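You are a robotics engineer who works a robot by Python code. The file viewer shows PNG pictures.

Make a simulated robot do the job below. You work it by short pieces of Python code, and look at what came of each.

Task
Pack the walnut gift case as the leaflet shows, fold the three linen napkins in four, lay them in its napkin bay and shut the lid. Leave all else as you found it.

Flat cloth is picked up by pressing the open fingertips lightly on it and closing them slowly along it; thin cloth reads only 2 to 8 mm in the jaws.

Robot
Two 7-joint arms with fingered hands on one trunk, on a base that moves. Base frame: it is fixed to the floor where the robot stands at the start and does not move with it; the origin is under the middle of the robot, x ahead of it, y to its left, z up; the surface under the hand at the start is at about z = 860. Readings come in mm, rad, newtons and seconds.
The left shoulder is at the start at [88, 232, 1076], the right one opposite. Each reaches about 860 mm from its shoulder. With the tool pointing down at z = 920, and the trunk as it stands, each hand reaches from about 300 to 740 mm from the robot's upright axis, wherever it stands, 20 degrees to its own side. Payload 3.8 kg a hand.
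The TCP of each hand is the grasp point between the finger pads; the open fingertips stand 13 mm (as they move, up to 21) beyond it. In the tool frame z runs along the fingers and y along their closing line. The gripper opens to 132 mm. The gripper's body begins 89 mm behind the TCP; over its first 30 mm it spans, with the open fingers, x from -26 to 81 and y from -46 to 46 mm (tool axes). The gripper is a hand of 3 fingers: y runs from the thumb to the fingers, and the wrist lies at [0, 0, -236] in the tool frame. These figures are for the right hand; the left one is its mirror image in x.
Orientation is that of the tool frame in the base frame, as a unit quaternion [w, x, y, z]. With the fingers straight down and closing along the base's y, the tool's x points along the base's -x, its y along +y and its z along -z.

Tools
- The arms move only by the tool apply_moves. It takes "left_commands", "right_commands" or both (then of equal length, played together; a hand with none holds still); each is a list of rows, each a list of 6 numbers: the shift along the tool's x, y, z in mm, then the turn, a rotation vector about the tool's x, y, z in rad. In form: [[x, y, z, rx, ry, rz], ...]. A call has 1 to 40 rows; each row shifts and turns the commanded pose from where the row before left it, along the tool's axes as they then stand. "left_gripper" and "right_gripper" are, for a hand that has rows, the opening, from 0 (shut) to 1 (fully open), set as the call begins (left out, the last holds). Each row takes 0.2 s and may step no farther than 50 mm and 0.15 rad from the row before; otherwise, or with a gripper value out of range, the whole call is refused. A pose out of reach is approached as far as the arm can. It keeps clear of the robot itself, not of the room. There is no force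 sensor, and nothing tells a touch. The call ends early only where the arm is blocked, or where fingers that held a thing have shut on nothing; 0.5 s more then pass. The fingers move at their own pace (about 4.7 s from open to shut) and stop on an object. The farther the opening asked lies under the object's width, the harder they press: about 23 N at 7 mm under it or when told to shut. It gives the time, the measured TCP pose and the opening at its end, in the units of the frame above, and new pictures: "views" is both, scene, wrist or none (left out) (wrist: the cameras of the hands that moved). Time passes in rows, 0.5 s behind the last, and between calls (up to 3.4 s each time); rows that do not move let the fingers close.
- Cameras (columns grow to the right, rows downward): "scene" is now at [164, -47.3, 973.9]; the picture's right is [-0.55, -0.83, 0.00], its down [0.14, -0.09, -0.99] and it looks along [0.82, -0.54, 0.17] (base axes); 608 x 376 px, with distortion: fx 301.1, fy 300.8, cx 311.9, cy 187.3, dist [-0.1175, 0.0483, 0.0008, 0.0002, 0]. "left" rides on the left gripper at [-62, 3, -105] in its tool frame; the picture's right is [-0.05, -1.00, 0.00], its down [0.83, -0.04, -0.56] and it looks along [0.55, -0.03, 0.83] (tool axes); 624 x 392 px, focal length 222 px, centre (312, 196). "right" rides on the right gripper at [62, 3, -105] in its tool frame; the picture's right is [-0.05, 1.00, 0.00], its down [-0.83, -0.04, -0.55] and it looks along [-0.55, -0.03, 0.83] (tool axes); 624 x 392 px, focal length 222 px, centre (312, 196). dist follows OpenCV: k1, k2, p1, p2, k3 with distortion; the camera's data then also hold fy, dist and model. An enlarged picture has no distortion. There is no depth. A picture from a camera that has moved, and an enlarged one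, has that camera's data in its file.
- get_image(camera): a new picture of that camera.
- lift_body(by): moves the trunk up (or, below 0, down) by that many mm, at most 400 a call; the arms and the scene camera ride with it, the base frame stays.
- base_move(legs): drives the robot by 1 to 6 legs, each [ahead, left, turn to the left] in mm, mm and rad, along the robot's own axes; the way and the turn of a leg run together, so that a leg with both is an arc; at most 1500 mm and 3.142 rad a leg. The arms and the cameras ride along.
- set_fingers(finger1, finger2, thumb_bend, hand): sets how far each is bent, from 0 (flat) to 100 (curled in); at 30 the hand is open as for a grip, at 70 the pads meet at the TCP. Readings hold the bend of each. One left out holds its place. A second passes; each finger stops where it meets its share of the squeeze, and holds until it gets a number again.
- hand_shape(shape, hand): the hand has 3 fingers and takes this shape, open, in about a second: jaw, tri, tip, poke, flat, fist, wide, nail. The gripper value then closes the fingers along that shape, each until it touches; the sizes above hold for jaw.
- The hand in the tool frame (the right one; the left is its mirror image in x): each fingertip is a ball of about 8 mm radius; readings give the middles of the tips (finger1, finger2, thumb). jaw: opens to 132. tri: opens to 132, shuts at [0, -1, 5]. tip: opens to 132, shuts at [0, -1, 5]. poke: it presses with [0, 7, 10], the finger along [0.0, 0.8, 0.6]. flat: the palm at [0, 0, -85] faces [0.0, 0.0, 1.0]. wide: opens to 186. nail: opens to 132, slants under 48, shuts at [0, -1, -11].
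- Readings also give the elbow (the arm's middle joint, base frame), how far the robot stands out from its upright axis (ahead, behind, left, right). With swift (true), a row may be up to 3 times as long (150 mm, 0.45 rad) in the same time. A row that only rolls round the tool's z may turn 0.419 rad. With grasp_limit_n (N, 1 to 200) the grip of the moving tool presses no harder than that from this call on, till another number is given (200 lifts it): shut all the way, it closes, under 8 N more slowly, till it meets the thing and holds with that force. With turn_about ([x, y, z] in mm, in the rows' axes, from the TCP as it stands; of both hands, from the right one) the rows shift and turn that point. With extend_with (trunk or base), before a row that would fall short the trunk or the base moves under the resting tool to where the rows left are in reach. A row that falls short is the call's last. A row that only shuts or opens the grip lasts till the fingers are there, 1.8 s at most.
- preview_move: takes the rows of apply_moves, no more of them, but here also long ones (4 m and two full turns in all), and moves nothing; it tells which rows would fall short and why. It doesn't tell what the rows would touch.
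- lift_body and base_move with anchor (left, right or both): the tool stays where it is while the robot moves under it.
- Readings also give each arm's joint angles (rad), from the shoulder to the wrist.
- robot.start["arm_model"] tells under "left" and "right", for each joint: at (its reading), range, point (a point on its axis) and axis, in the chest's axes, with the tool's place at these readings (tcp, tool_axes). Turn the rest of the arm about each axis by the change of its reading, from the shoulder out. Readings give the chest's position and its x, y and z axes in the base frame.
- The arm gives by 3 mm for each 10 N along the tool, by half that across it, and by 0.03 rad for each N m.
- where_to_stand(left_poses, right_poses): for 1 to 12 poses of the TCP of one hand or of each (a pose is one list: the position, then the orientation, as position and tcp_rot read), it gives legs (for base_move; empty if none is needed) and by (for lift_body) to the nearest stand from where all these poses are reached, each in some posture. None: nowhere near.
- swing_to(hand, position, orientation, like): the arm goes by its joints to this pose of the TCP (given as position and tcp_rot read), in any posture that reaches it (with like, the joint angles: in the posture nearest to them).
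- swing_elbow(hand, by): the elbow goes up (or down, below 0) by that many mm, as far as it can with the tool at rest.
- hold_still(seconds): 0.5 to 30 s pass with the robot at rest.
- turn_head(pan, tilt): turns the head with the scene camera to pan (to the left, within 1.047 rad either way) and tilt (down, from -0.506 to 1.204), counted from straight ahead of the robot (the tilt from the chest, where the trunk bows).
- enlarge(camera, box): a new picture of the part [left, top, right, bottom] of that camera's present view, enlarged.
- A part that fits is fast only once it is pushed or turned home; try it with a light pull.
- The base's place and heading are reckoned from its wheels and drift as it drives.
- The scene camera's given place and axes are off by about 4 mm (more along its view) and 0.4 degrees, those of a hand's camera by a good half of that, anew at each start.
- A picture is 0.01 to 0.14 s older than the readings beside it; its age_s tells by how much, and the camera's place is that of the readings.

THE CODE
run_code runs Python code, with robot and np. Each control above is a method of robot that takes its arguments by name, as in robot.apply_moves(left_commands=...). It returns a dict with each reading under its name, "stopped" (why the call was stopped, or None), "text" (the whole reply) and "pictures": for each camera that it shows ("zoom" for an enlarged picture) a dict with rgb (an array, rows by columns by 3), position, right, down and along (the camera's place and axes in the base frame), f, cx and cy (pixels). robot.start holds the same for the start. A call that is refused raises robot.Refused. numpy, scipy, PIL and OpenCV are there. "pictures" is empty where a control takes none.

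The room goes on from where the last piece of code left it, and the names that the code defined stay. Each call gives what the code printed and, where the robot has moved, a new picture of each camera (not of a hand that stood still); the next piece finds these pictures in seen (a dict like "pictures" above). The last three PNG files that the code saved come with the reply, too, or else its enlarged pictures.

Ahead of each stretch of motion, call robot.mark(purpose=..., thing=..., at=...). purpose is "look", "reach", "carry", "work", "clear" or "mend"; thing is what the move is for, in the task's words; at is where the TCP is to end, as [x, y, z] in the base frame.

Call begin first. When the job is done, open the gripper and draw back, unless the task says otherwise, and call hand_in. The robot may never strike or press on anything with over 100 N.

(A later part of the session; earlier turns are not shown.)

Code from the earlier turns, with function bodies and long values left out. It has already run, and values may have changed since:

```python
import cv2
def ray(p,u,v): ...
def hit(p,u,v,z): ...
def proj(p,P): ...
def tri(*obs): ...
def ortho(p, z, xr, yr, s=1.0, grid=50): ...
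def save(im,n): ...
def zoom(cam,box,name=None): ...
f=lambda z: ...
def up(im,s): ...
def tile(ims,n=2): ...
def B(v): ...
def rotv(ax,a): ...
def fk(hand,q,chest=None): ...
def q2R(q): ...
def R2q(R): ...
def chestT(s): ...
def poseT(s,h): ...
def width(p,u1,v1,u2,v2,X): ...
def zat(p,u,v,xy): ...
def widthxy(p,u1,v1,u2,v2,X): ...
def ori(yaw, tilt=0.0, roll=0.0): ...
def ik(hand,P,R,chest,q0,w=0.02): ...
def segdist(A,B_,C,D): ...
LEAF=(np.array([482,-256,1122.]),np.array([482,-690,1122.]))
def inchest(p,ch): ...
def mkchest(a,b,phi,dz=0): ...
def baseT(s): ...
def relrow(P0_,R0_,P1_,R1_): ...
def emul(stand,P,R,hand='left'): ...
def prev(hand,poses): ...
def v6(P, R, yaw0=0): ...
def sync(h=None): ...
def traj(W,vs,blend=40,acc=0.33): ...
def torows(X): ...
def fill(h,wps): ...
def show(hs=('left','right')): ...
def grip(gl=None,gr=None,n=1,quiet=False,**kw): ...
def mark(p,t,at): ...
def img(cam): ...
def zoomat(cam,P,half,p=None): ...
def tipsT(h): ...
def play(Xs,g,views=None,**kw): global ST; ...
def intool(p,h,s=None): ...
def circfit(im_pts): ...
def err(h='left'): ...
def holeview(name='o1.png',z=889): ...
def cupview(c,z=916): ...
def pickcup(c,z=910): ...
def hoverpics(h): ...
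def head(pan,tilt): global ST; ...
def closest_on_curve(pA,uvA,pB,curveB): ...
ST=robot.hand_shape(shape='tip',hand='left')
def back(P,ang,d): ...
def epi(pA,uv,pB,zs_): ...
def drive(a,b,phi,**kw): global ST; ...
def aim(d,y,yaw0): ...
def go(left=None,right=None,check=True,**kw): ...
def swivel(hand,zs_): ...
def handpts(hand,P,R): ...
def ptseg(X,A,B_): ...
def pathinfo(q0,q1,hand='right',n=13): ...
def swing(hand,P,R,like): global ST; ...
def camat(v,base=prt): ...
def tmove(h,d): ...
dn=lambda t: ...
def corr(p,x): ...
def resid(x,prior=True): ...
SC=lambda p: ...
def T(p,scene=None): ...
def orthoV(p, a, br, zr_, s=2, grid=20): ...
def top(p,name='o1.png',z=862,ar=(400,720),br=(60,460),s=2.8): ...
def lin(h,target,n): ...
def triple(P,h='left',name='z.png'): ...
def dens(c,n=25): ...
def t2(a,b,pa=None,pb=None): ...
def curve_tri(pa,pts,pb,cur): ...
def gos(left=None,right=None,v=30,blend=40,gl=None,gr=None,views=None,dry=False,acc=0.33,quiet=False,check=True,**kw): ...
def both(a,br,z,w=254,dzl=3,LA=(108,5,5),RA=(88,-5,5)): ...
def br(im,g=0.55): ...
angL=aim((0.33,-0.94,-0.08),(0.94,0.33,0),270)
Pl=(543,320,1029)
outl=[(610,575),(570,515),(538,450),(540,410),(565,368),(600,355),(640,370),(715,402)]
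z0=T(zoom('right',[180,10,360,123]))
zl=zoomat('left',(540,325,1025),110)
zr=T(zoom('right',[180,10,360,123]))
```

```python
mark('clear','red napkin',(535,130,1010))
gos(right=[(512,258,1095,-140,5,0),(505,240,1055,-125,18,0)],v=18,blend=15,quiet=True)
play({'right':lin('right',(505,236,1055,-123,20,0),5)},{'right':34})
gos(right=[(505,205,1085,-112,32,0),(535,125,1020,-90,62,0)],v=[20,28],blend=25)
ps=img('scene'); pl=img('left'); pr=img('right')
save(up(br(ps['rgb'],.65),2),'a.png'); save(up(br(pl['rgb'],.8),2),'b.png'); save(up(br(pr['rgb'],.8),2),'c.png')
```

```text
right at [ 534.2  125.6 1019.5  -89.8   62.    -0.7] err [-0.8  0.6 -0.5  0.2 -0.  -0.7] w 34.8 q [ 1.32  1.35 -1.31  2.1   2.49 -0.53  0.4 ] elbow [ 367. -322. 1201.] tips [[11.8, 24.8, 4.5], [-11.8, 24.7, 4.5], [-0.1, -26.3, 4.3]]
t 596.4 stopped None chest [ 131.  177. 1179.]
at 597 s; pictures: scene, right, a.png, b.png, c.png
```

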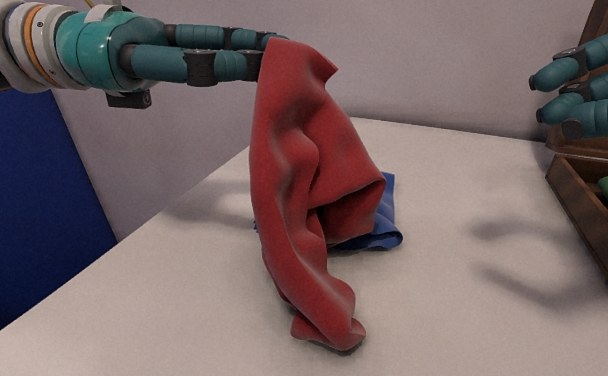

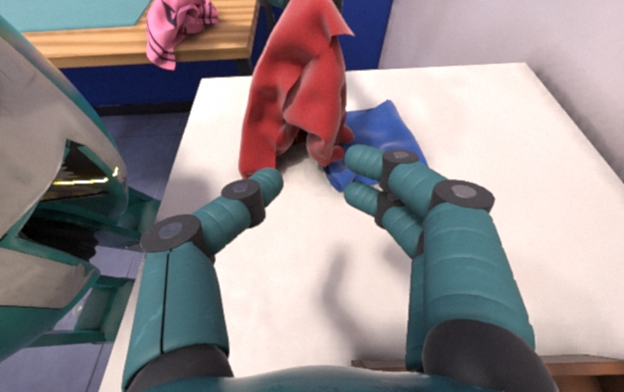

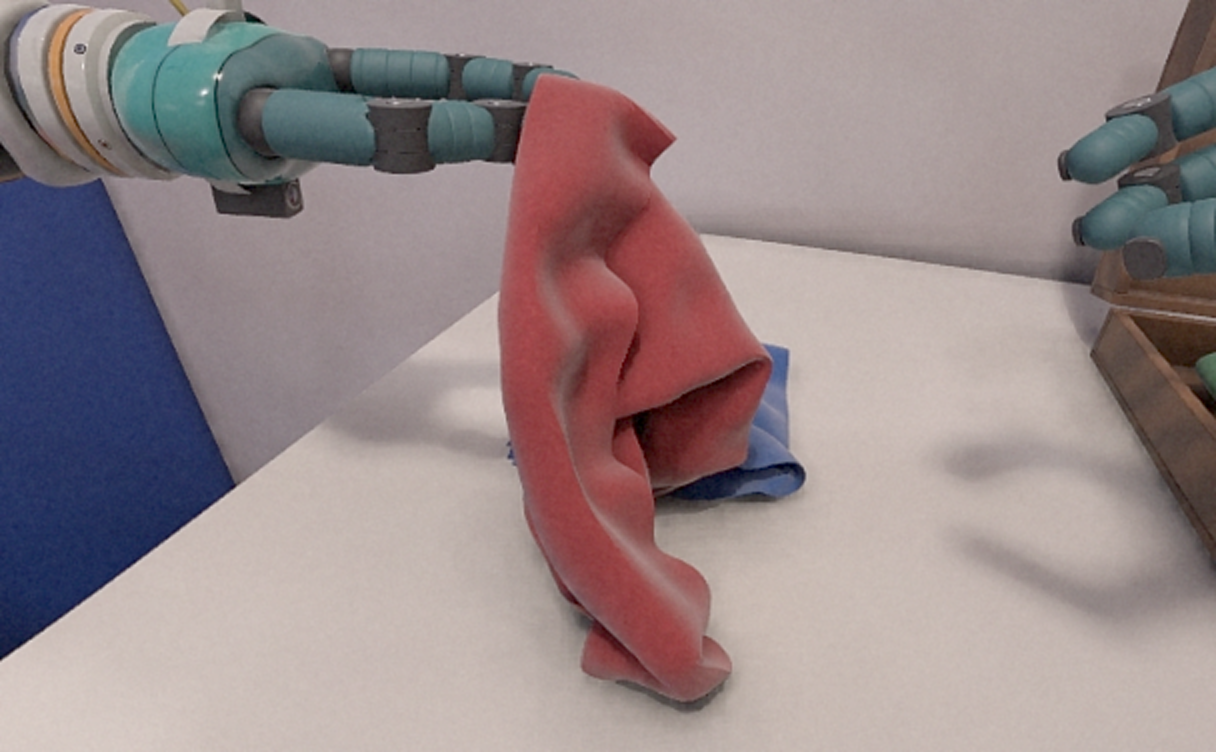

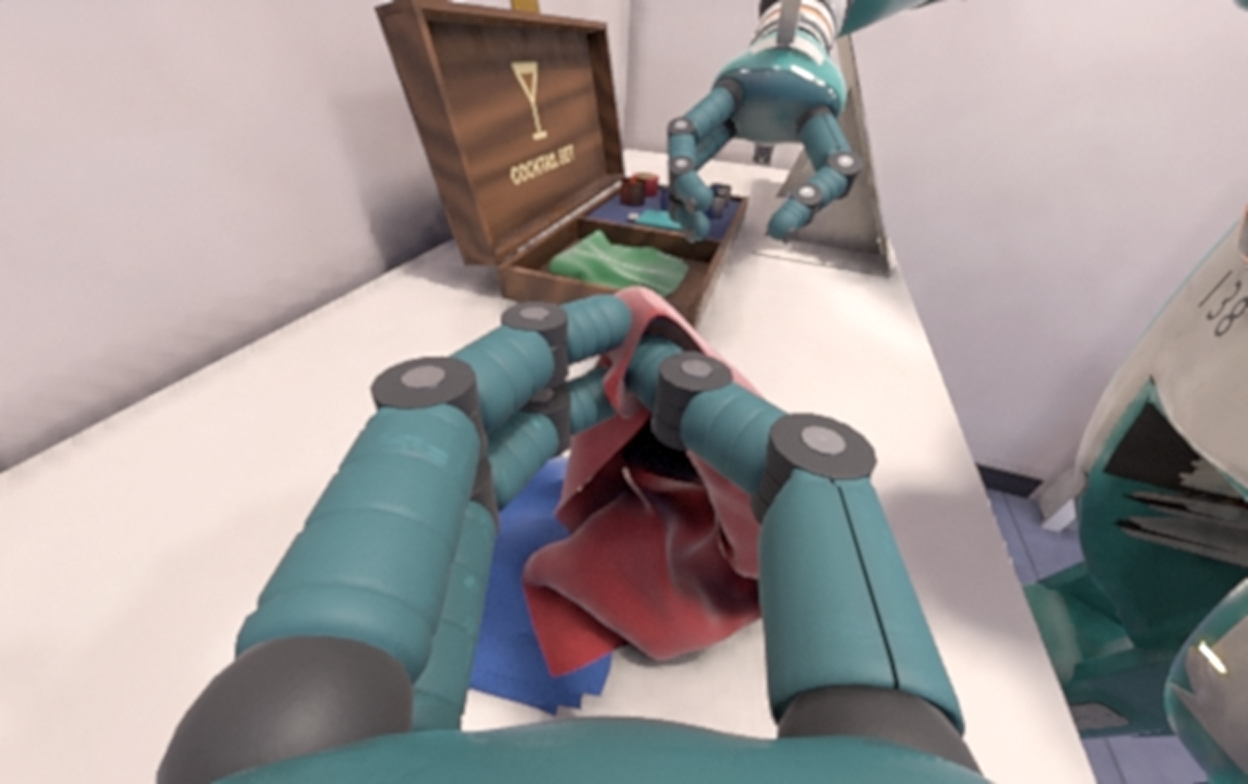

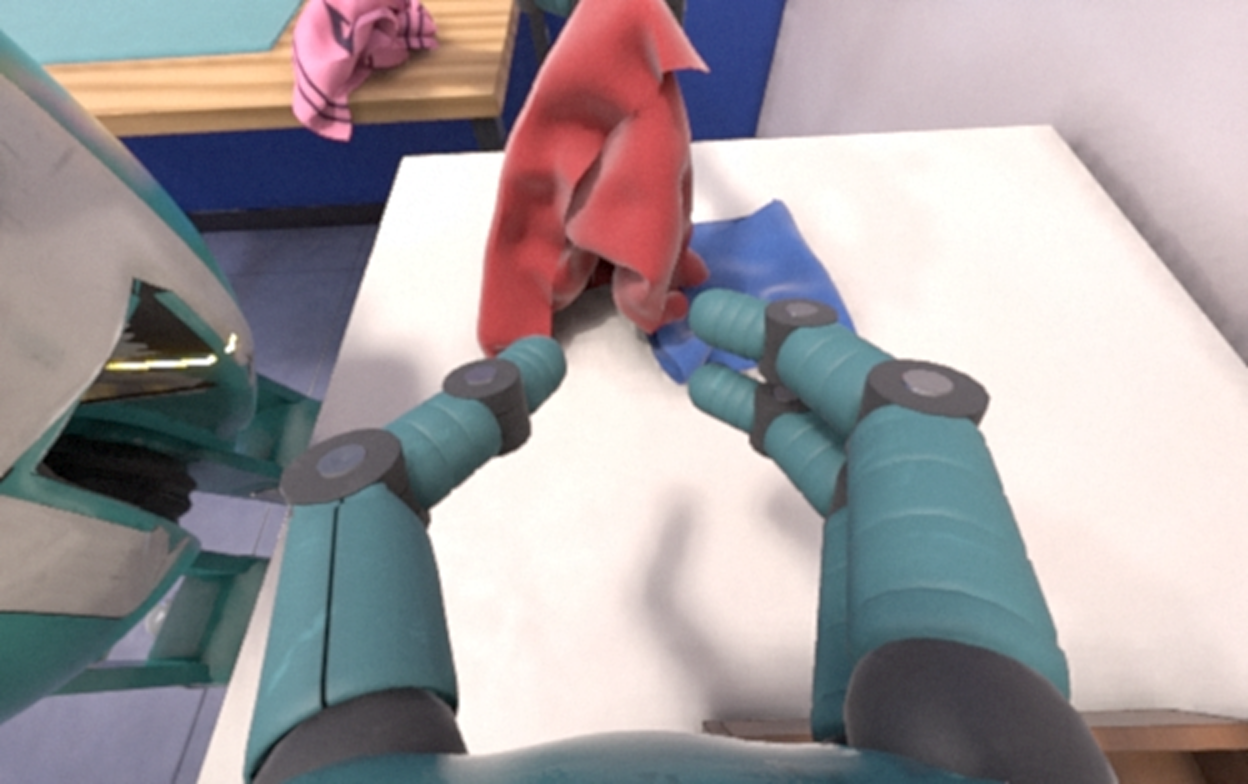

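```python
zs=T(zoom('scene',[200,20,440,168])); zs2=T(zoom('scene',[170,150,530,373])); zr=T(zoom('right',[200,0,450,157]))
save(up(br(zs['rgb'],.55),2),'a.png'); save(up(br(zs2['rgb'],.55),2),'b.png'); save(up(br(zr['rgb'],.8),2),'c.png')
```

```text
at 597 s; pictures: a.png, b.png, c.png
```

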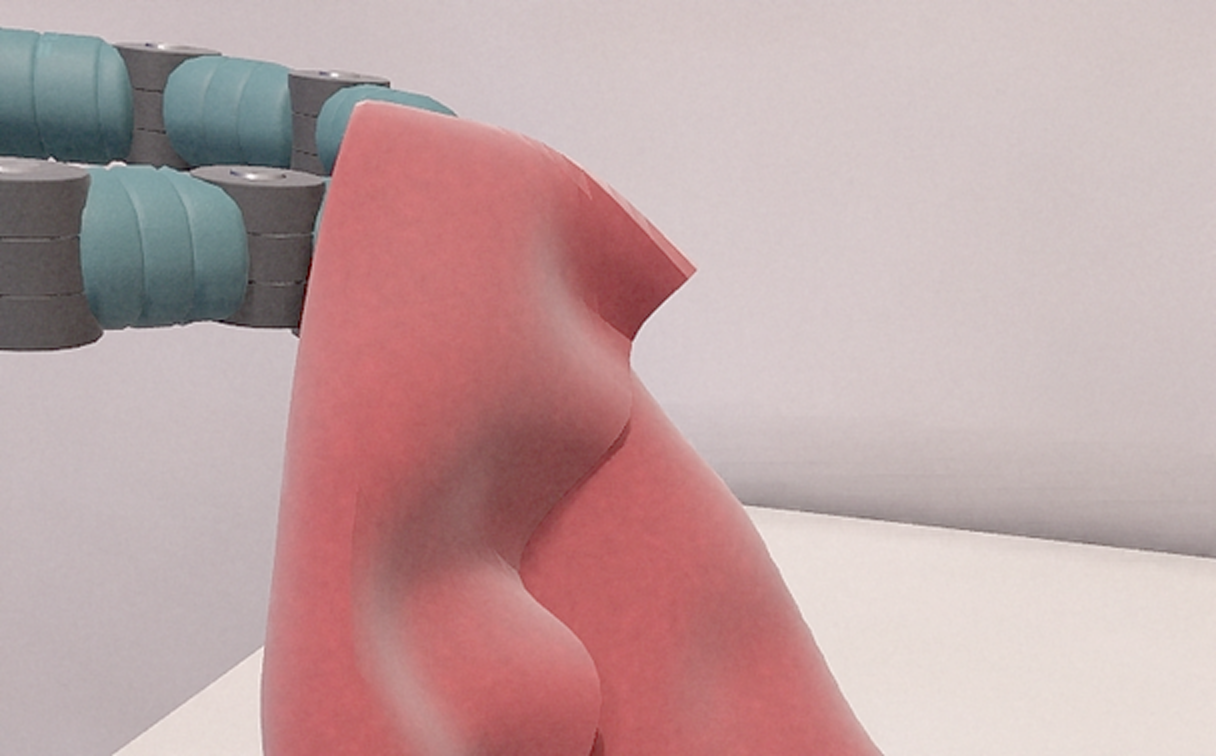

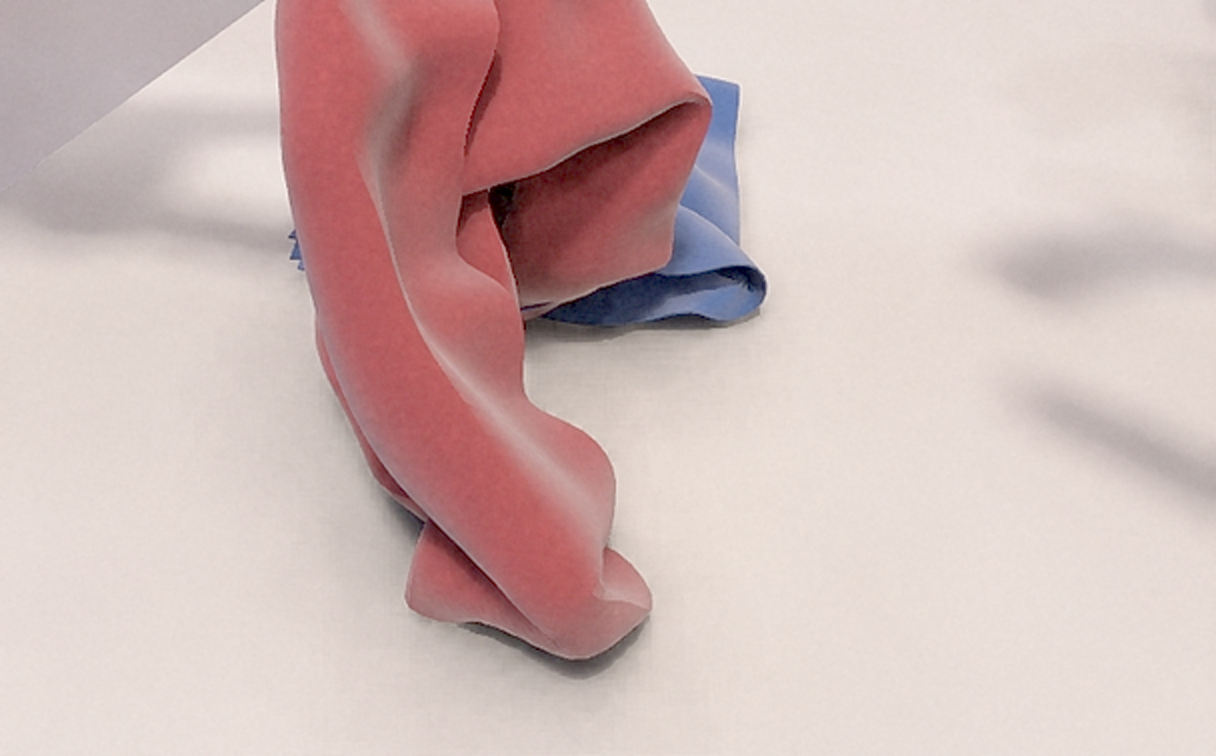

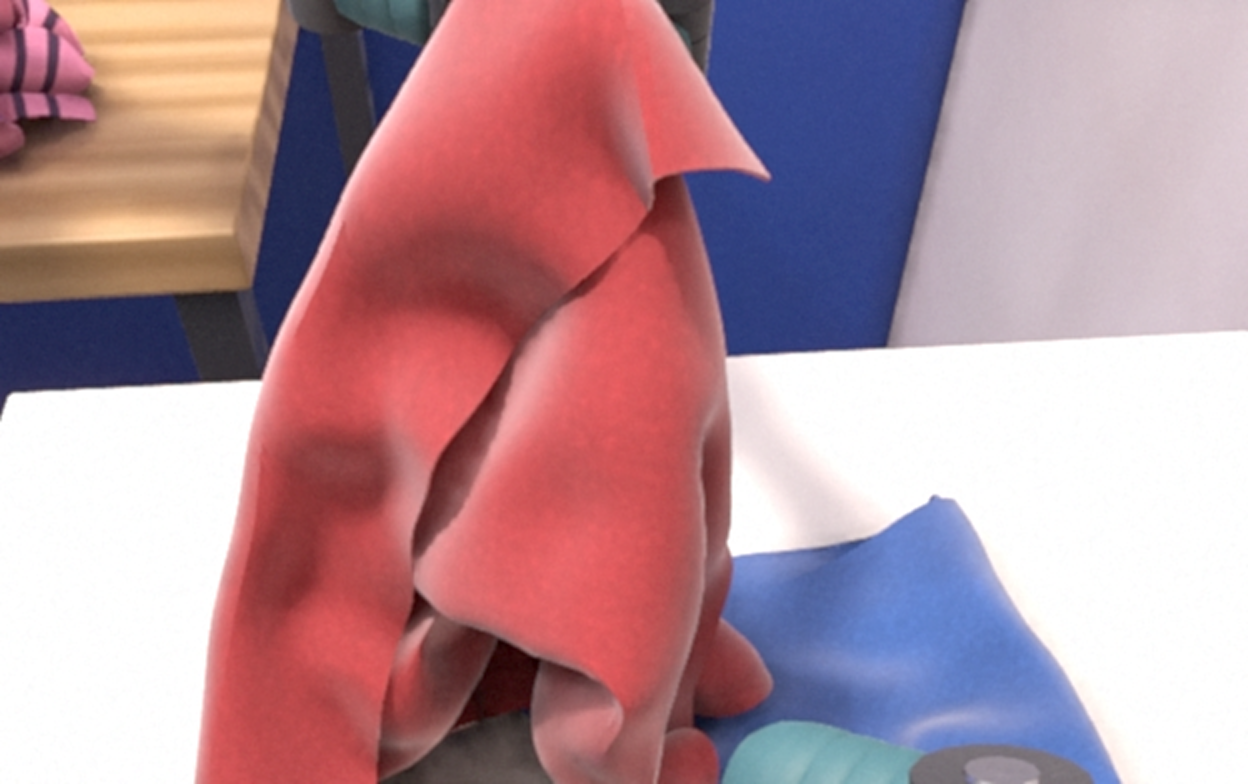

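```python
A3,_=t2((697,270),(770,180),zs,zr); print(A3,_)
top=[(770,180),(735,170),(690,171),(655,180),(650,205),(620,245),(580,285),(510,360),(440,450),(415,540)]
Tt=curve_tri(zs,[(670,292),(645,320),(632,345),(630,400),(600,465),(540,530)],zr,top)
side=[(770,180),(735,130),(705,80),(680,35),(655,0)]
Ss=curve_tri(zs,[(660,235),(620,200),(580,168)],zr,side)
```

```text
[ 576.26  278.89 1019.13] [2.8, 2.8]
(670, 292) [ 571.  282. 1018.] 1.4
(645, 320) [ 572.  287. 1014.] 0.2
(632, 345) [ 556.  285. 1014.] 0.1
(630, 400) [ 552.  283. 1006.] 0.1
(600, 465) [544. 286. 998.] 0.0
(540, 530) [539. 294. 988.] 0.1
(660, 235) [ 565.  283. 1029.] 0.0
(620, 200) [ 561.  288. 1034.] 0.1
(580, 168) [ 556.  293. 1038.] 0.6
at 597 s; pictures: none, as the robot has not moved
```

```python
angL2=aim((-0.36,-0.93,-0.05),(0.76,-0.30,0.57),250); print(np.round(angL2))
angR=aim((-0.33,0.88,-0.33),(0.9,0.4,0.0),-90); print(np.round(angR))
mark('reach','red napkin',(550,262,1062))
gos(left=[(535,312,1070)+angL2],right=[(580,165,1085)+angR],v=24)
ps=img('scene'); pl=img('left'); pr=img('right')
zs=zoomat('scene',(545,280,1050),110); zr=zoomat('right',(545,275,1060),110)
save(up(br(zs['rgb'],.55),2),'a.png'); save(up(br(pl['rgb'],.8),2),'b.png'); save(up(br(zr['rgb'],.8),2),'c.png')
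```

```text
[163. -55. -85.]
[-66.  71.  -3.]
left at [ 533.8  311.6 1068.9  163.1  -55.2  -84.8] err [-1.2 -0.4 -1.1  0.2 -0.2  0.1] w 0.0 q [ 0.73  0.83 -0.31  1.57  2.47 -1.54 -0.31] elbow [ 344.  628. 1012.] tips [[-12.8, 4.6, 6.4], [11.9, 3.7, 6.0], [0.2, -8.5, 4.8]]
right at [ 579.   165.  1084.9  -65.6   70.6   -3.7] err [-1.   0.  -0.1  0.4 -0.  -0.5] w 34.8 q [ 1.25  0.95 -0.93  1.56  2.54 -1.16  0.26] elbow [ 437. -245. 1134.] tips [[11.8, 24.8, 4.5], [-11.8, 24.7, 4.5], [-0.1, -26.3, 4.3]]
t 599.8 stopped None chest [ 131.  177. 1179.]
at 600 s; pictures: scene, right, left, a.png, b.png, c.png
```

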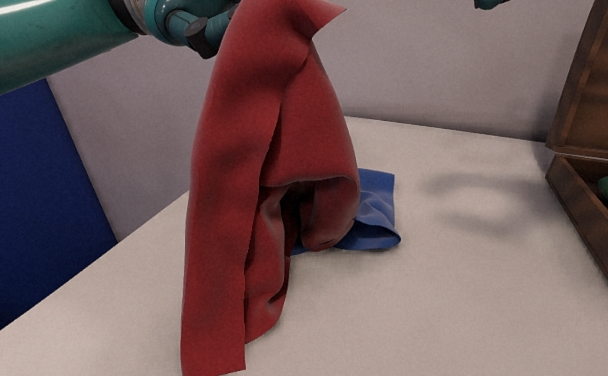

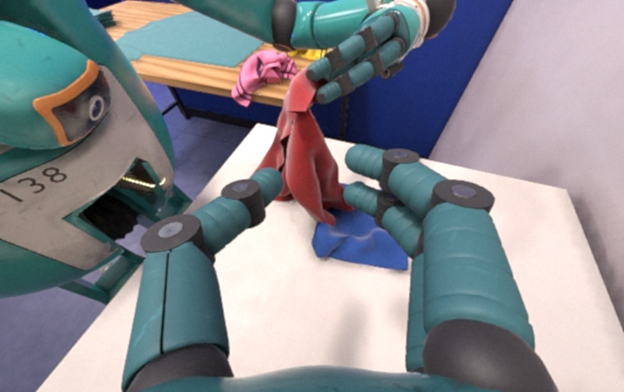

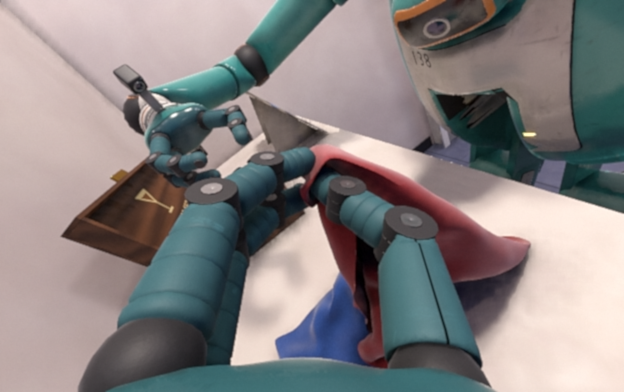

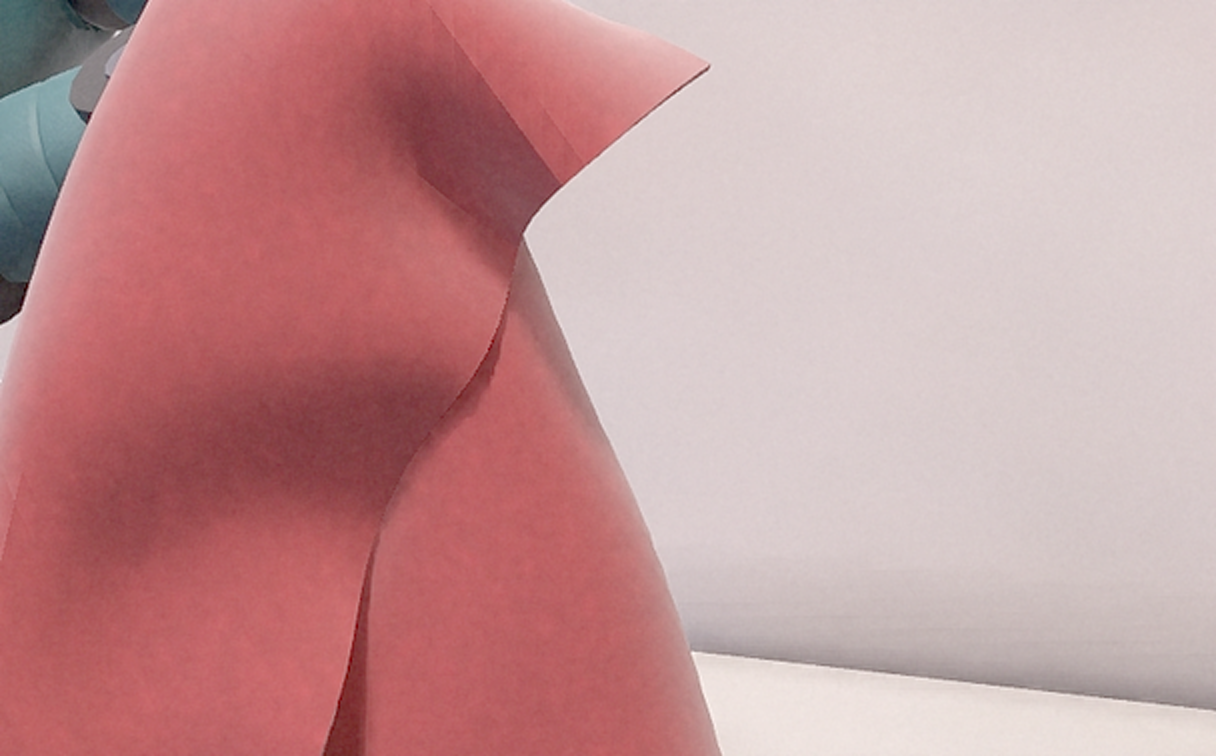

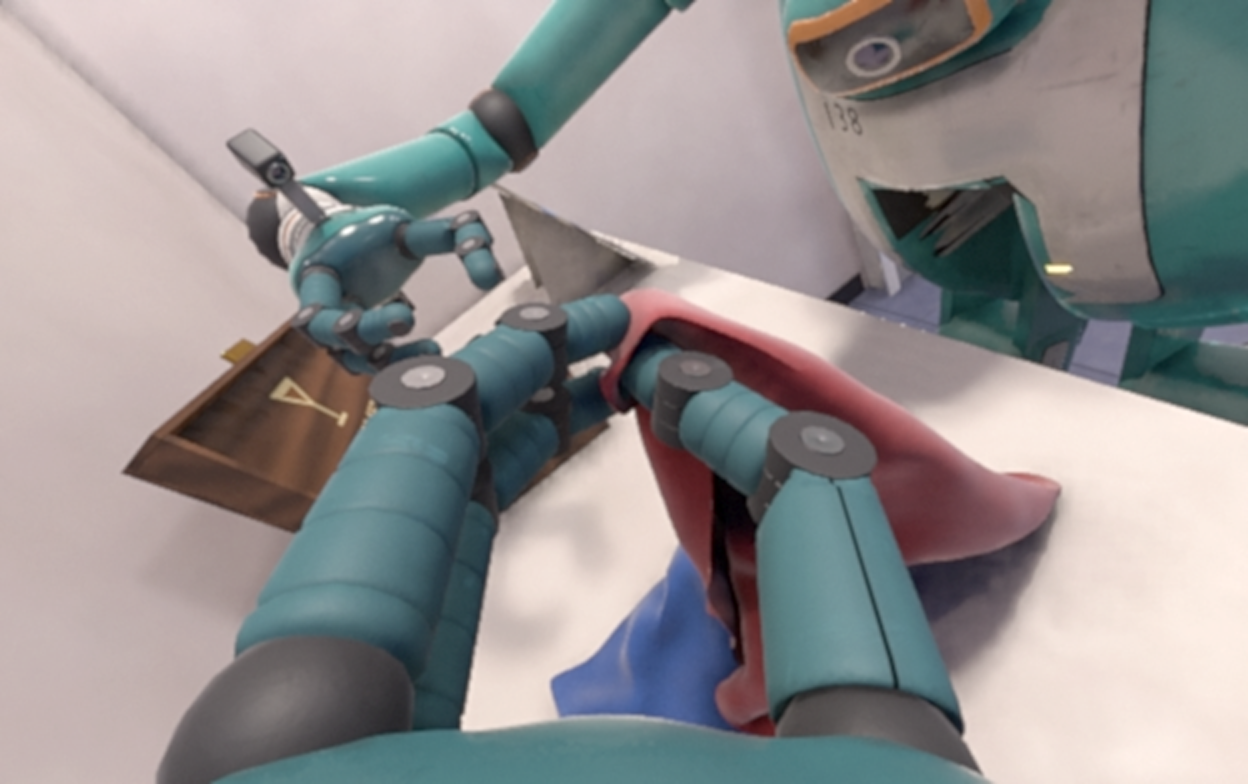

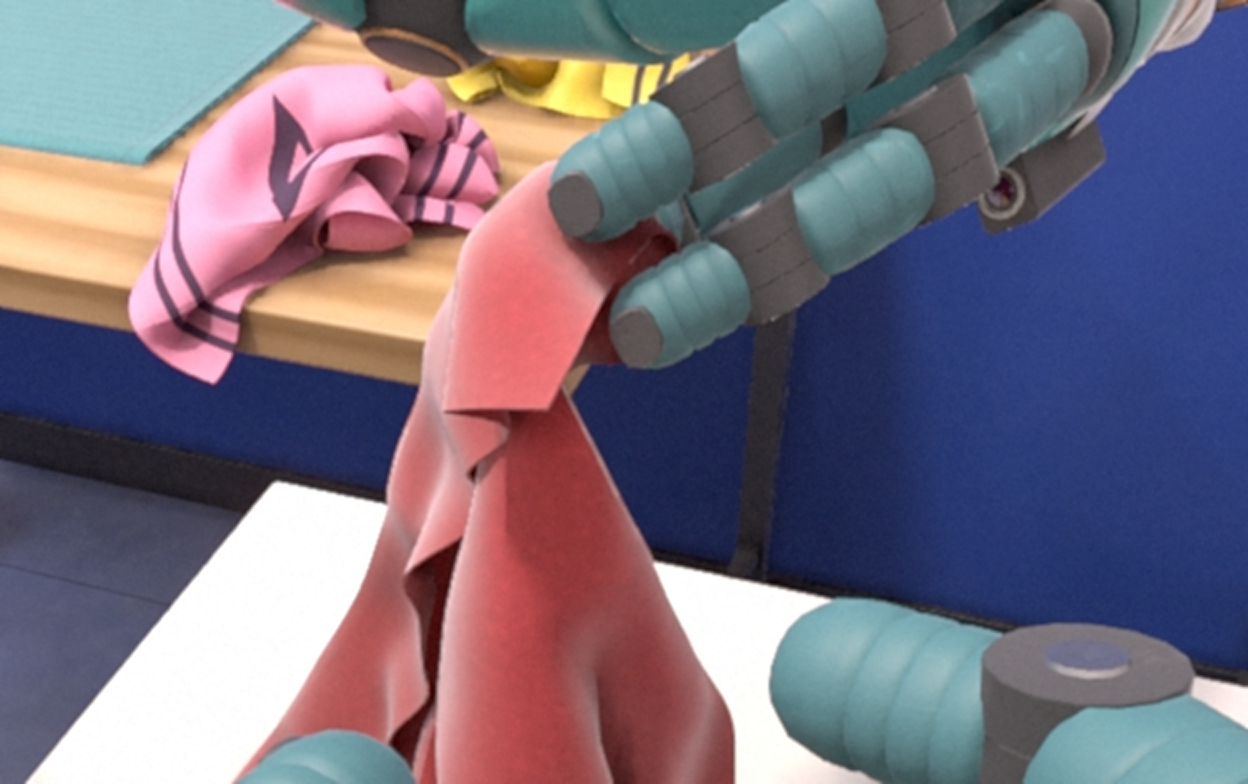

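```python
z=T(zoom('left',[200,50,340,138])); save(up(br(z['rgb'],.8),2),'a.png')
print(proj(z,LEAF[0])*2, proj(z,LEAF[1])*2)
J=fk('right',np.array(ST['right_joint angles']),chestT(ST))[2]; print(J.round(0))
print(segdist(J[3],J[5],*LEAF),segdist(J[2],J[3],*LEAF))
```

```text
[403.39 281.7 ] [337.22 323.06]
[[ 154.    4. 1176.]
 [ 176.  -61. 1187.]
 [ 248. -123. 1170.]
 [ 437. -245. 1135.]
 [ 522. -194. 1141.]
 [ 657.  -44. 1163.]
 [ 639.    5. 1145.]]
41.433914719693625 48.11894583298953
at 600 s; pictures: a.png
```

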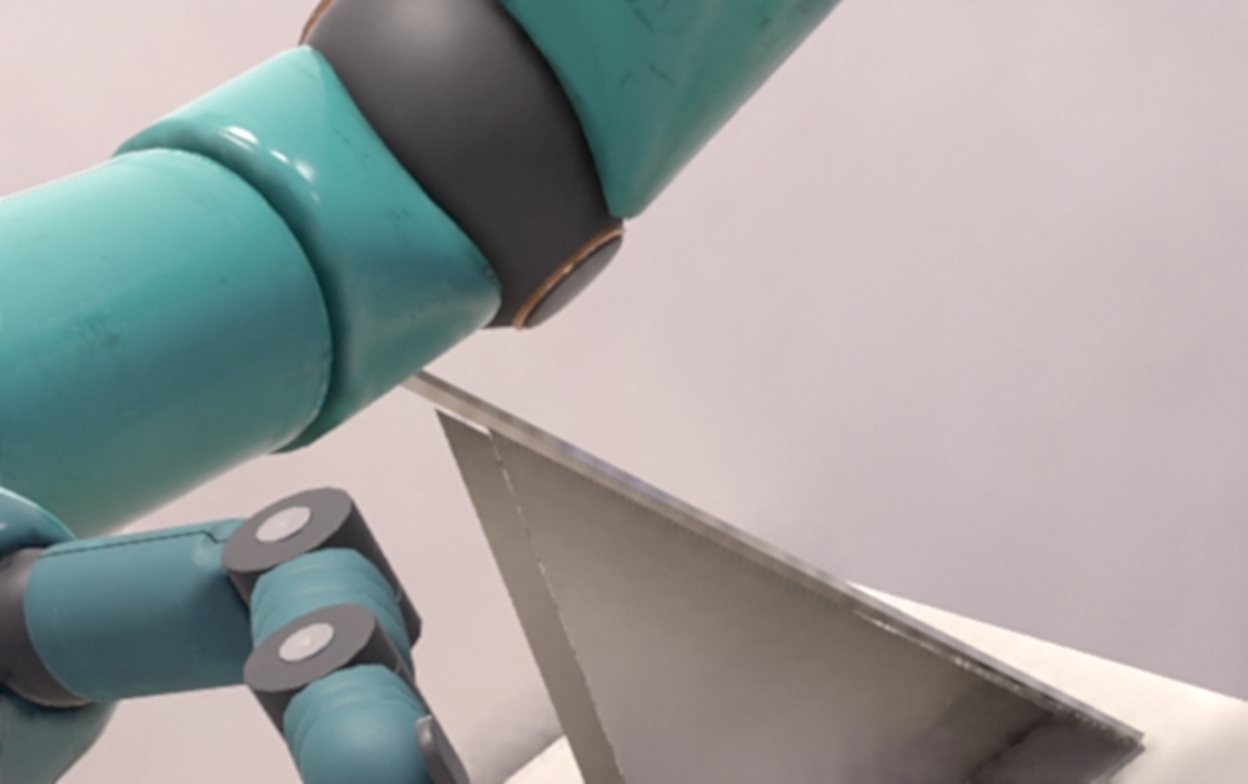

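```python
pl=img('left'); z=T(zoom('left',[200,50,400,176])); im=up(br(z['rgb'],.8),2)
for P in [(335,-256,861),(408,-256,991),(482,-256,1122),(335,-690,861),(482,-690,1122),(522,-256,861)]:
    u,v=proj(z,P)*2; print(P,round(u),round(v)); cv2.circle(im,(int(u),int(v)),6,(255,0,0),2)
save(im,'a.png'); print(z['position'])
```

```text
(335, -256, 861) 847 496
(408, -256, 991) 596 363
(482, -256, 1122) 283 197
(335, -690, 861) 614 419
(482, -690, 1122) 237 226
(522, -256, 861) 565 718
[ 540.61  419.75 1127.1 ]
at 600 s; pictures: a.png
```

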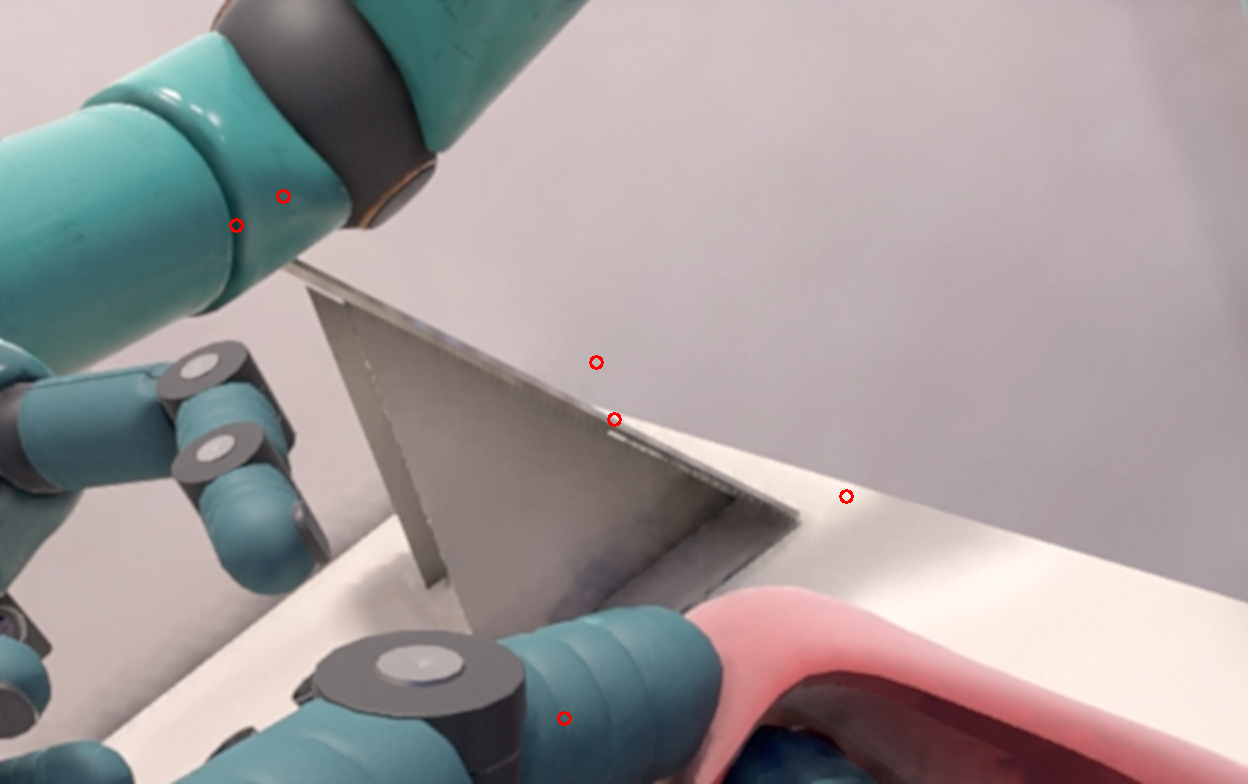

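```python
P1,R1=poseT(ST,'left')
def camat(p,P0,R0):
    q=dict(p); M=R0@R1.T
    q['position']=P0+M@(np.array(p['position'])-P1)
    for k in('right','down','along'): q[k]=M@np.array(p[k])
    return q
old=camat(pl,np.array([543.9,322.6,1030.1]),ori(290.9,-85.3,1.5))
print('before: foot',hit(old,888/2,273/2,863).round(0),'plate far',hit(old,758/2,252/2,863).round(0))
print('now: foot',hit(z,798/2,519/2,863).round(0),'along plate',hit(z,720/2,585/2,863).round(0),'right foot',hit(z,612/2,433/2,863).round(0))
```

```text
before: foot [ 352. -266.  863.] plate far [ 531. -260.  863.]
now: foot [ 360. -268.  863.] along plate [ 415. -263.  863.] right foot [ 349. -653.  863.]
at 600 s; pictures: none, as the robot has not moved
```

```python
def atb(p,u,v,b):
    o,d=ray(p,u/2,v/2); return (o+d*(b-o[1])/d[1]).round(0)
print('before',[atb(old,u,v,-266) for u,v in [(848,40),(870,160),(889,268)]])
print('now',[atb(z,u,v,-266) for u,v in [(297,258),(560,393),(799,514)]])
print('elbow cap',[atb(z,u,v,-245) for u,v in [(400,200),(350,227),(290,262),(215,312)]])
```

```text
before [array([ 491., -266., 1112.]), array([ 426., -266.,  998.]), array([ 353., -266.,  870.])]
now [array([ 492., -266., 1101.]), array([ 429., -266.,  988.]), array([ 359., -266.,  866.])]
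elbow cap [array([ 443., -245., 1095.]), array([ 467., -245., 1098.]), array([ 497., -245., 1102.]), array([ 535., -245., 1104.])]
at 600 s; pictures: none, as the robot has not moved
```

```python
ST=robot.swing_elbow(hand='right',by=110); show(['right'])
zs=zoomat('scene',(545,280,1050),110); zr=zoomat('right',(545,275,1060),110)
A3,e=t2((710,66),(548,408),zs,zr); print(A3,e)
Tt=curve_tri(zs,[(660,105),(610,145),(560,185),(522,235)],zr,[(548,408),(500,409),(445,410),(500,418),(510,432)])
Ss=curve_tri(zs,[(660,44),(610,20),(572,3)],zr,[(548,408),(575,355),(600,300),(630,255)])
save(up(br(zs['rgb'],.55),2),'a.png'); save(up(br(zr['rgb'],.8),2),'c.png')
```

```text
right at [ 579.6  165.5 1084.8  -65.3   70.8   -4.2] err [-0.4  0.5 -0.2  0.7  0.2 -1. ] w 34.8 q [ 1.46  1.04 -1.27  1.57  2.82 -1.06  0.05] elbow [ 440. -248. 1190.] tips [[11.8, 24.8, 4.5], [-11.8, 24.7, 4.5], [-0.1, -26.3, 4.3]]
t 601.4 stopped None chest [ 132.  177. 1179.]
[ 535.39  263.65 1063.96] [1.7, 1.7]
(660, 105) [ 533.  269. 1060.] 1.6
(610, 145) [ 531.  274. 1056.] 1.4
(560, 185) [ 529.  280. 1052.] 1.2
(522, 235) [ 526.  284. 1048.] 0.2
(660, 44) [ 537.  271. 1068.] 0.1
(610, 20) [ 538.  278. 1070.] 0.1
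(572, 3) [ 538.  282. 1072.] 0.1
at 602 s; pictures: scene, a.png, c.png
```

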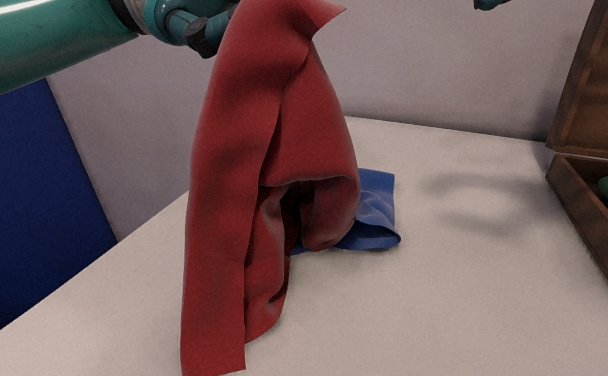

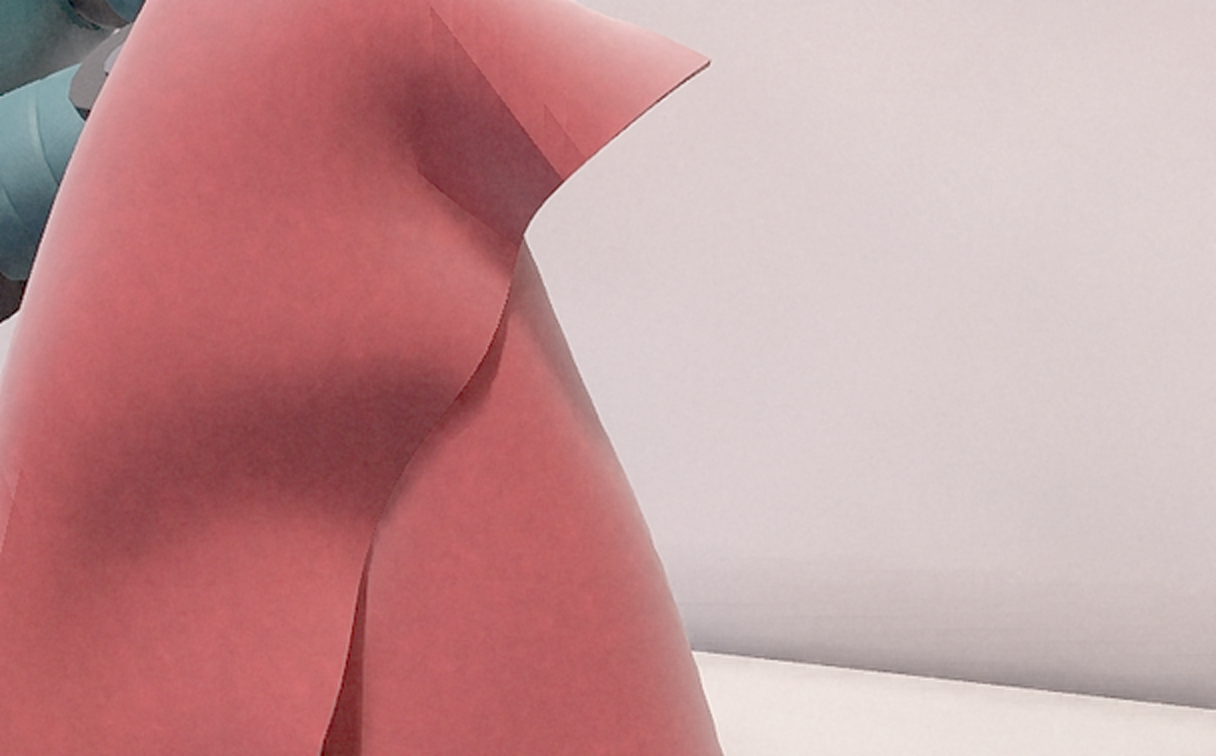

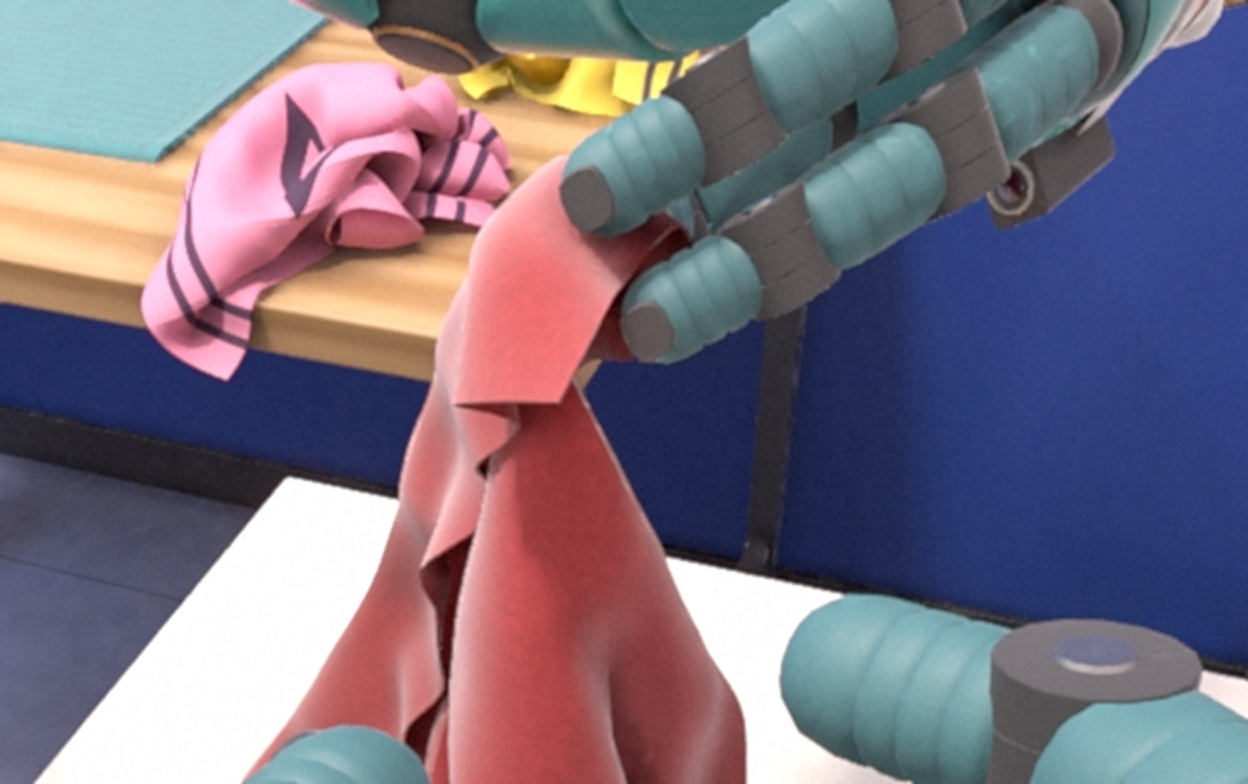

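```python
A3,e=t2((710,62),(558,402),zs,zr); print(A3,e)
LEAF=(np.array([488.,-260,1122]),np.array([488.,-690,1122]))
def chk(hand,Xs,step=2,w=0.02):
    q=np.array(ST[hand+'_joint angles']); ch=chestT(ST)
    for x in list(Xs[::step])+[Xs[-1]]:
        q,e,er=ik(hand,x[:3],ori(*x[3:]),ch,q,w); J=fk(hand,q,ch)[2]
        d=min(segdist(J[3],J[5],*LEAF),segdist(J[2],J[3],*LEAF),segdist(J[5],x[:3],*LEAF))
        print(x.round(0),q.round(2),round(e,1),'elbow',J[3].round(0),'leaf',round(d))
for y in [(0.9,0.03,-0.43),(0.96,0.05,-0.25)]:
    angR=aim((-0.08,0.98,-0.18),y,-66); print(np.round(angR))
    Xs=gos(right=[back((533,275,1063),angR,36),(533,275,1063)+angR],v=[20,9],dry=True); chk('right',Xs['right'])
```

```text
[ 536.92  264.25 1064.61] [1.4, 1.4]
[-155.   63.   67.]
13 rows: every row is in reach
right 
[ 580.  165. 1085.  -66.   71.   -3.] [ 1.47  1.03 -1.27  1.57  2.82 -1.07  0.06] 0.0 elbow [ 441. -248. 1191.] leaf 78
[ 574.  176. 1083.  -80.   72.    8.] [ 1.45  1.04 -1.28  1.63  2.85 -0.99  0.11] 0.0 elbow [ 439. -251. 1188.] leaf 75
[ 564.  192. 1079. -104.   73.   28.] [ 1.41  1.05 -1.27  1.72  2.86 -0.85  0.21] 0.0 elbow [ 435. -256. 1180.] leaf 69
[ 554.  209. 1076. -126.   71.   46.] [ 1.37  1.05 -1.26  1.81  2.86 -0.71  0.32] 0.0 elbow [ 432. -260. 1171.] leaf 64
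[ 544.  225. 1073. -144.   67.   59.] [ 1.35  1.05 -1.26  1.9   2.86 -0.56  0.42] 0.0 elbow [ 430. -261. 1163.] leaf 62
[ 536.  249. 1068. -153.   63.   66.] [ 1.35  1.01 -1.28  1.96  2.86 -0.41  0.5 ] 0.0 elbow [ 436. -253. 1157.] leaf 61
[ 533.  269. 1064. -155.   63.   67.] [ 1.37  0.96 -1.31  1.95  2.86 -0.35  0.52] 0.0 elbow [ 446. -238. 1154.] leaf 58
[ 533.  275. 1063. -155.   63.   67.] [ 1.37  0.94 -1.32  1.95  2.85 -0.34  0.52] 0.0 elbow [ 449. -233. 1154.] leaf 57
[-141.   72.   54.]
11 rows: every row is in reach
right 
[ 580.  165. 1085.  -66.   71.   -3.] [ 1.47  1.03 -1.27  1.57  2.82 -1.07  0.06] 0.0 elbow [ 441. -248. 1191.] leaf 78
[ 572.  179. 1082.  -78.   73.    5.] [ 1.44  1.05 -1.28  1.65  2.84 -0.95  0.1 ] 0.0 elbow [ 437. -253. 1187.] leaf 74
[ 559.  201. 1078. -100.   74.   23.] [ 1.4   1.06 -1.27  1.77  2.86 -0.77  0.18] 0.0 elbow [ 433. -259. 1177.] leaf 68
[ 546.  223. 1073. -124.   74.   41.] [ 1.36  1.05 -1.26  1.89  2.86 -0.58  0.26] 0.0 elbow [ 430. -261. 1166.] leaf 63
[ 536.  249. 1068. -139.   72.   53.] [ 1.35  1.01 -1.29  1.96  2.86 -0.41  0.31] 0.0 elbow [ 436. -252. 1158.] leaf 61
[ 533.  269. 1064. -141.   72.   54.] [ 1.37  0.96 -1.31  1.95  2.86 -0.35  0.33] 0.0 elbow [ 446. -238. 1154.] leaf 58
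[ 533.  275. 1063. -141.   72.   54.] [ 1.37  0.94 -1.32  1.95  2.85 -0.34  0.33] 0.0 elbow [ 449. -233. 1154.] leaf 57
at 602 s; pictures: scene
```

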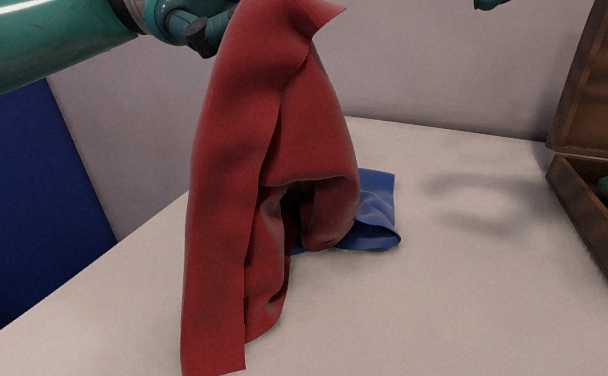

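```python
angR=aim((-0.14,0.89,-0.43),(0.92,-0.03,-0.38),-66); print(np.round(angR))
Pr=np.array([534,275+60,1063-4+2.])
Xs=gos(left=[(535,372,1066)+angL2],right=[back(Pr,angR,34)],v=22,dry=True); chk('right',Xs['right']); chk('left',Xs['left'],4)
q=np.array(ST['right_joint angles']); print(ik('right',Pr,ori(*angR),chestT(ST),q)[0].round(2))
```

```text
[-128.   55.   41.]
9 rows: every row is in reach
left 
[ 580.  165. 1085.  -66.   71.   -3.] [ 1.47  1.03 -1.27  1.57  2.82 -1.07  0.06] 0.0 elbow [ 441. -248. 1191.] leaf 78
[ 573.  188. 1083.  -81.   70.    9.] [ 1.5   1.03 -1.31  1.63  2.82 -0.96  0.17] 0.0 elbow [ 444. -243. 1197.] leaf 85
[ 562.  226. 1081. -101.   66.   24.] [ 1.57  1.   -1.39  1.73  2.81 -0.77  0.35] 0.0 elbow [ 452. -230. 1211.] leaf 100
[ 551.  263. 1078. -116.   62.   34.] [ 1.67  0.95 -1.48  1.8   2.81 -0.59  0.53] 0.0 elbow [ 462. -210. 1231.] leaf 122
[ 541.  298. 1076. -126.   56.   40.] [ 1.78  0.88 -1.59  1.84  2.84 -0.43  0.7 ] 0.0 elbow [ 471. -182. 1255.] leaf 155
[ 539.  305. 1076. -128.   55.   41.] [ 1.8   0.87 -1.61  1.84  2.85 -0.41  0.73] 0.0 elbow [ 473. -176. 1260.] leaf 162
[ 535.  312. 1070.  163.  -55.  -85.] [ 0.73  0.83 -0.31  1.56  2.47 -1.54 -0.31] 0.0 elbow [ 345.  627. 1012.] leaf 576
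[ 535.  338. 1068.  163.  -55.  -85.] [ 0.71  0.87 -0.29  1.53  2.5  -1.6  -0.34] 0.0 elbow [ 339.  636. 1017.] leaf 602
[ 535.  369. 1066.  163.  -55.  -85.] [ 0.7   0.9  -0.26  1.47  2.53 -1.67 -0.37] 0.0 elbow [ 332.  646. 1022.] leaf 634
[ 535.  372. 1066.  163.  -55.  -85.] [ 0.7   0.9  -0.26  1.47  2.53 -1.68 -0.37] 0.0 elbow [ 331.  646. 1023.] leaf 636
[ 1.81  0.77 -1.63  1.81  2.86 -0.35  0.72]
at 602 s; pictures: scene
```

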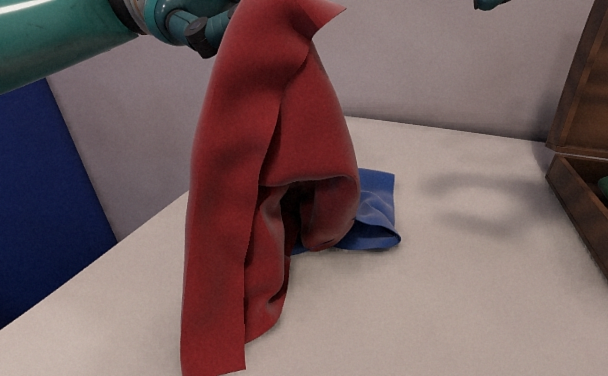

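```python
mark('reach','red napkin',tuple(Pr))
gos(left=[(535,372,1066)+angL2],right=[back(Pr,angR,38)],v=22,gr=28)
zs=zoomat('scene',(535,330,1050),90); zr=zoomat('right',(535,330,1060),100)
save(up(br(zs['rgb'],.55),2),'a.png'); save(up(br(zr['rgb'],.8),2),'c.png'); print(tipsT('right').round(1),tipsT('left').round(1))
```

```text
left at [ 533.7  371.  1064.9  163.1  -55.2  -84.9] err [-1.3 -1.  -1.1  0.1 -0.2  0. ] w 0.0 q [ 0.69  0.91 -0.27  1.47  2.54 -1.67 -0.38] elbow [ 330.  648. 1025.] tips [[-12.8, 4.6, 6.4], [11.9, 3.7, 6.0], [0.2, -8.5, 4.8]]
right at [ 538.6  301.5 1076.8 -128.6   55.1   41.7] err [-0.7  0.4 -0.6 -0.6  0.   0.4] w 26.6 q [ 1.6   0.86 -1.34  1.85  2.39 -0.51  1.1 ] elbow [ 472. -191. 1207.] tips [[11.8, 21.9, 6.1], [-11.6, 23.3, 5.5], [-0.4, -23.0, 5.1]]
t 603.8 stopped None chest [ 131.  177. 1180.]
[[ 562.2  311.4 1075.5]
 [ 555.2  300.3 1056.1]
 [ 516.5  306.8 1083.1]] [[ 527.9  365.7 1077.7]
 [ 540.9  362.2 1056.9]
 [ 525.7  369.2 1059.7]]
at 604 s; pictures: scene, right, left, a.png, c.png
```

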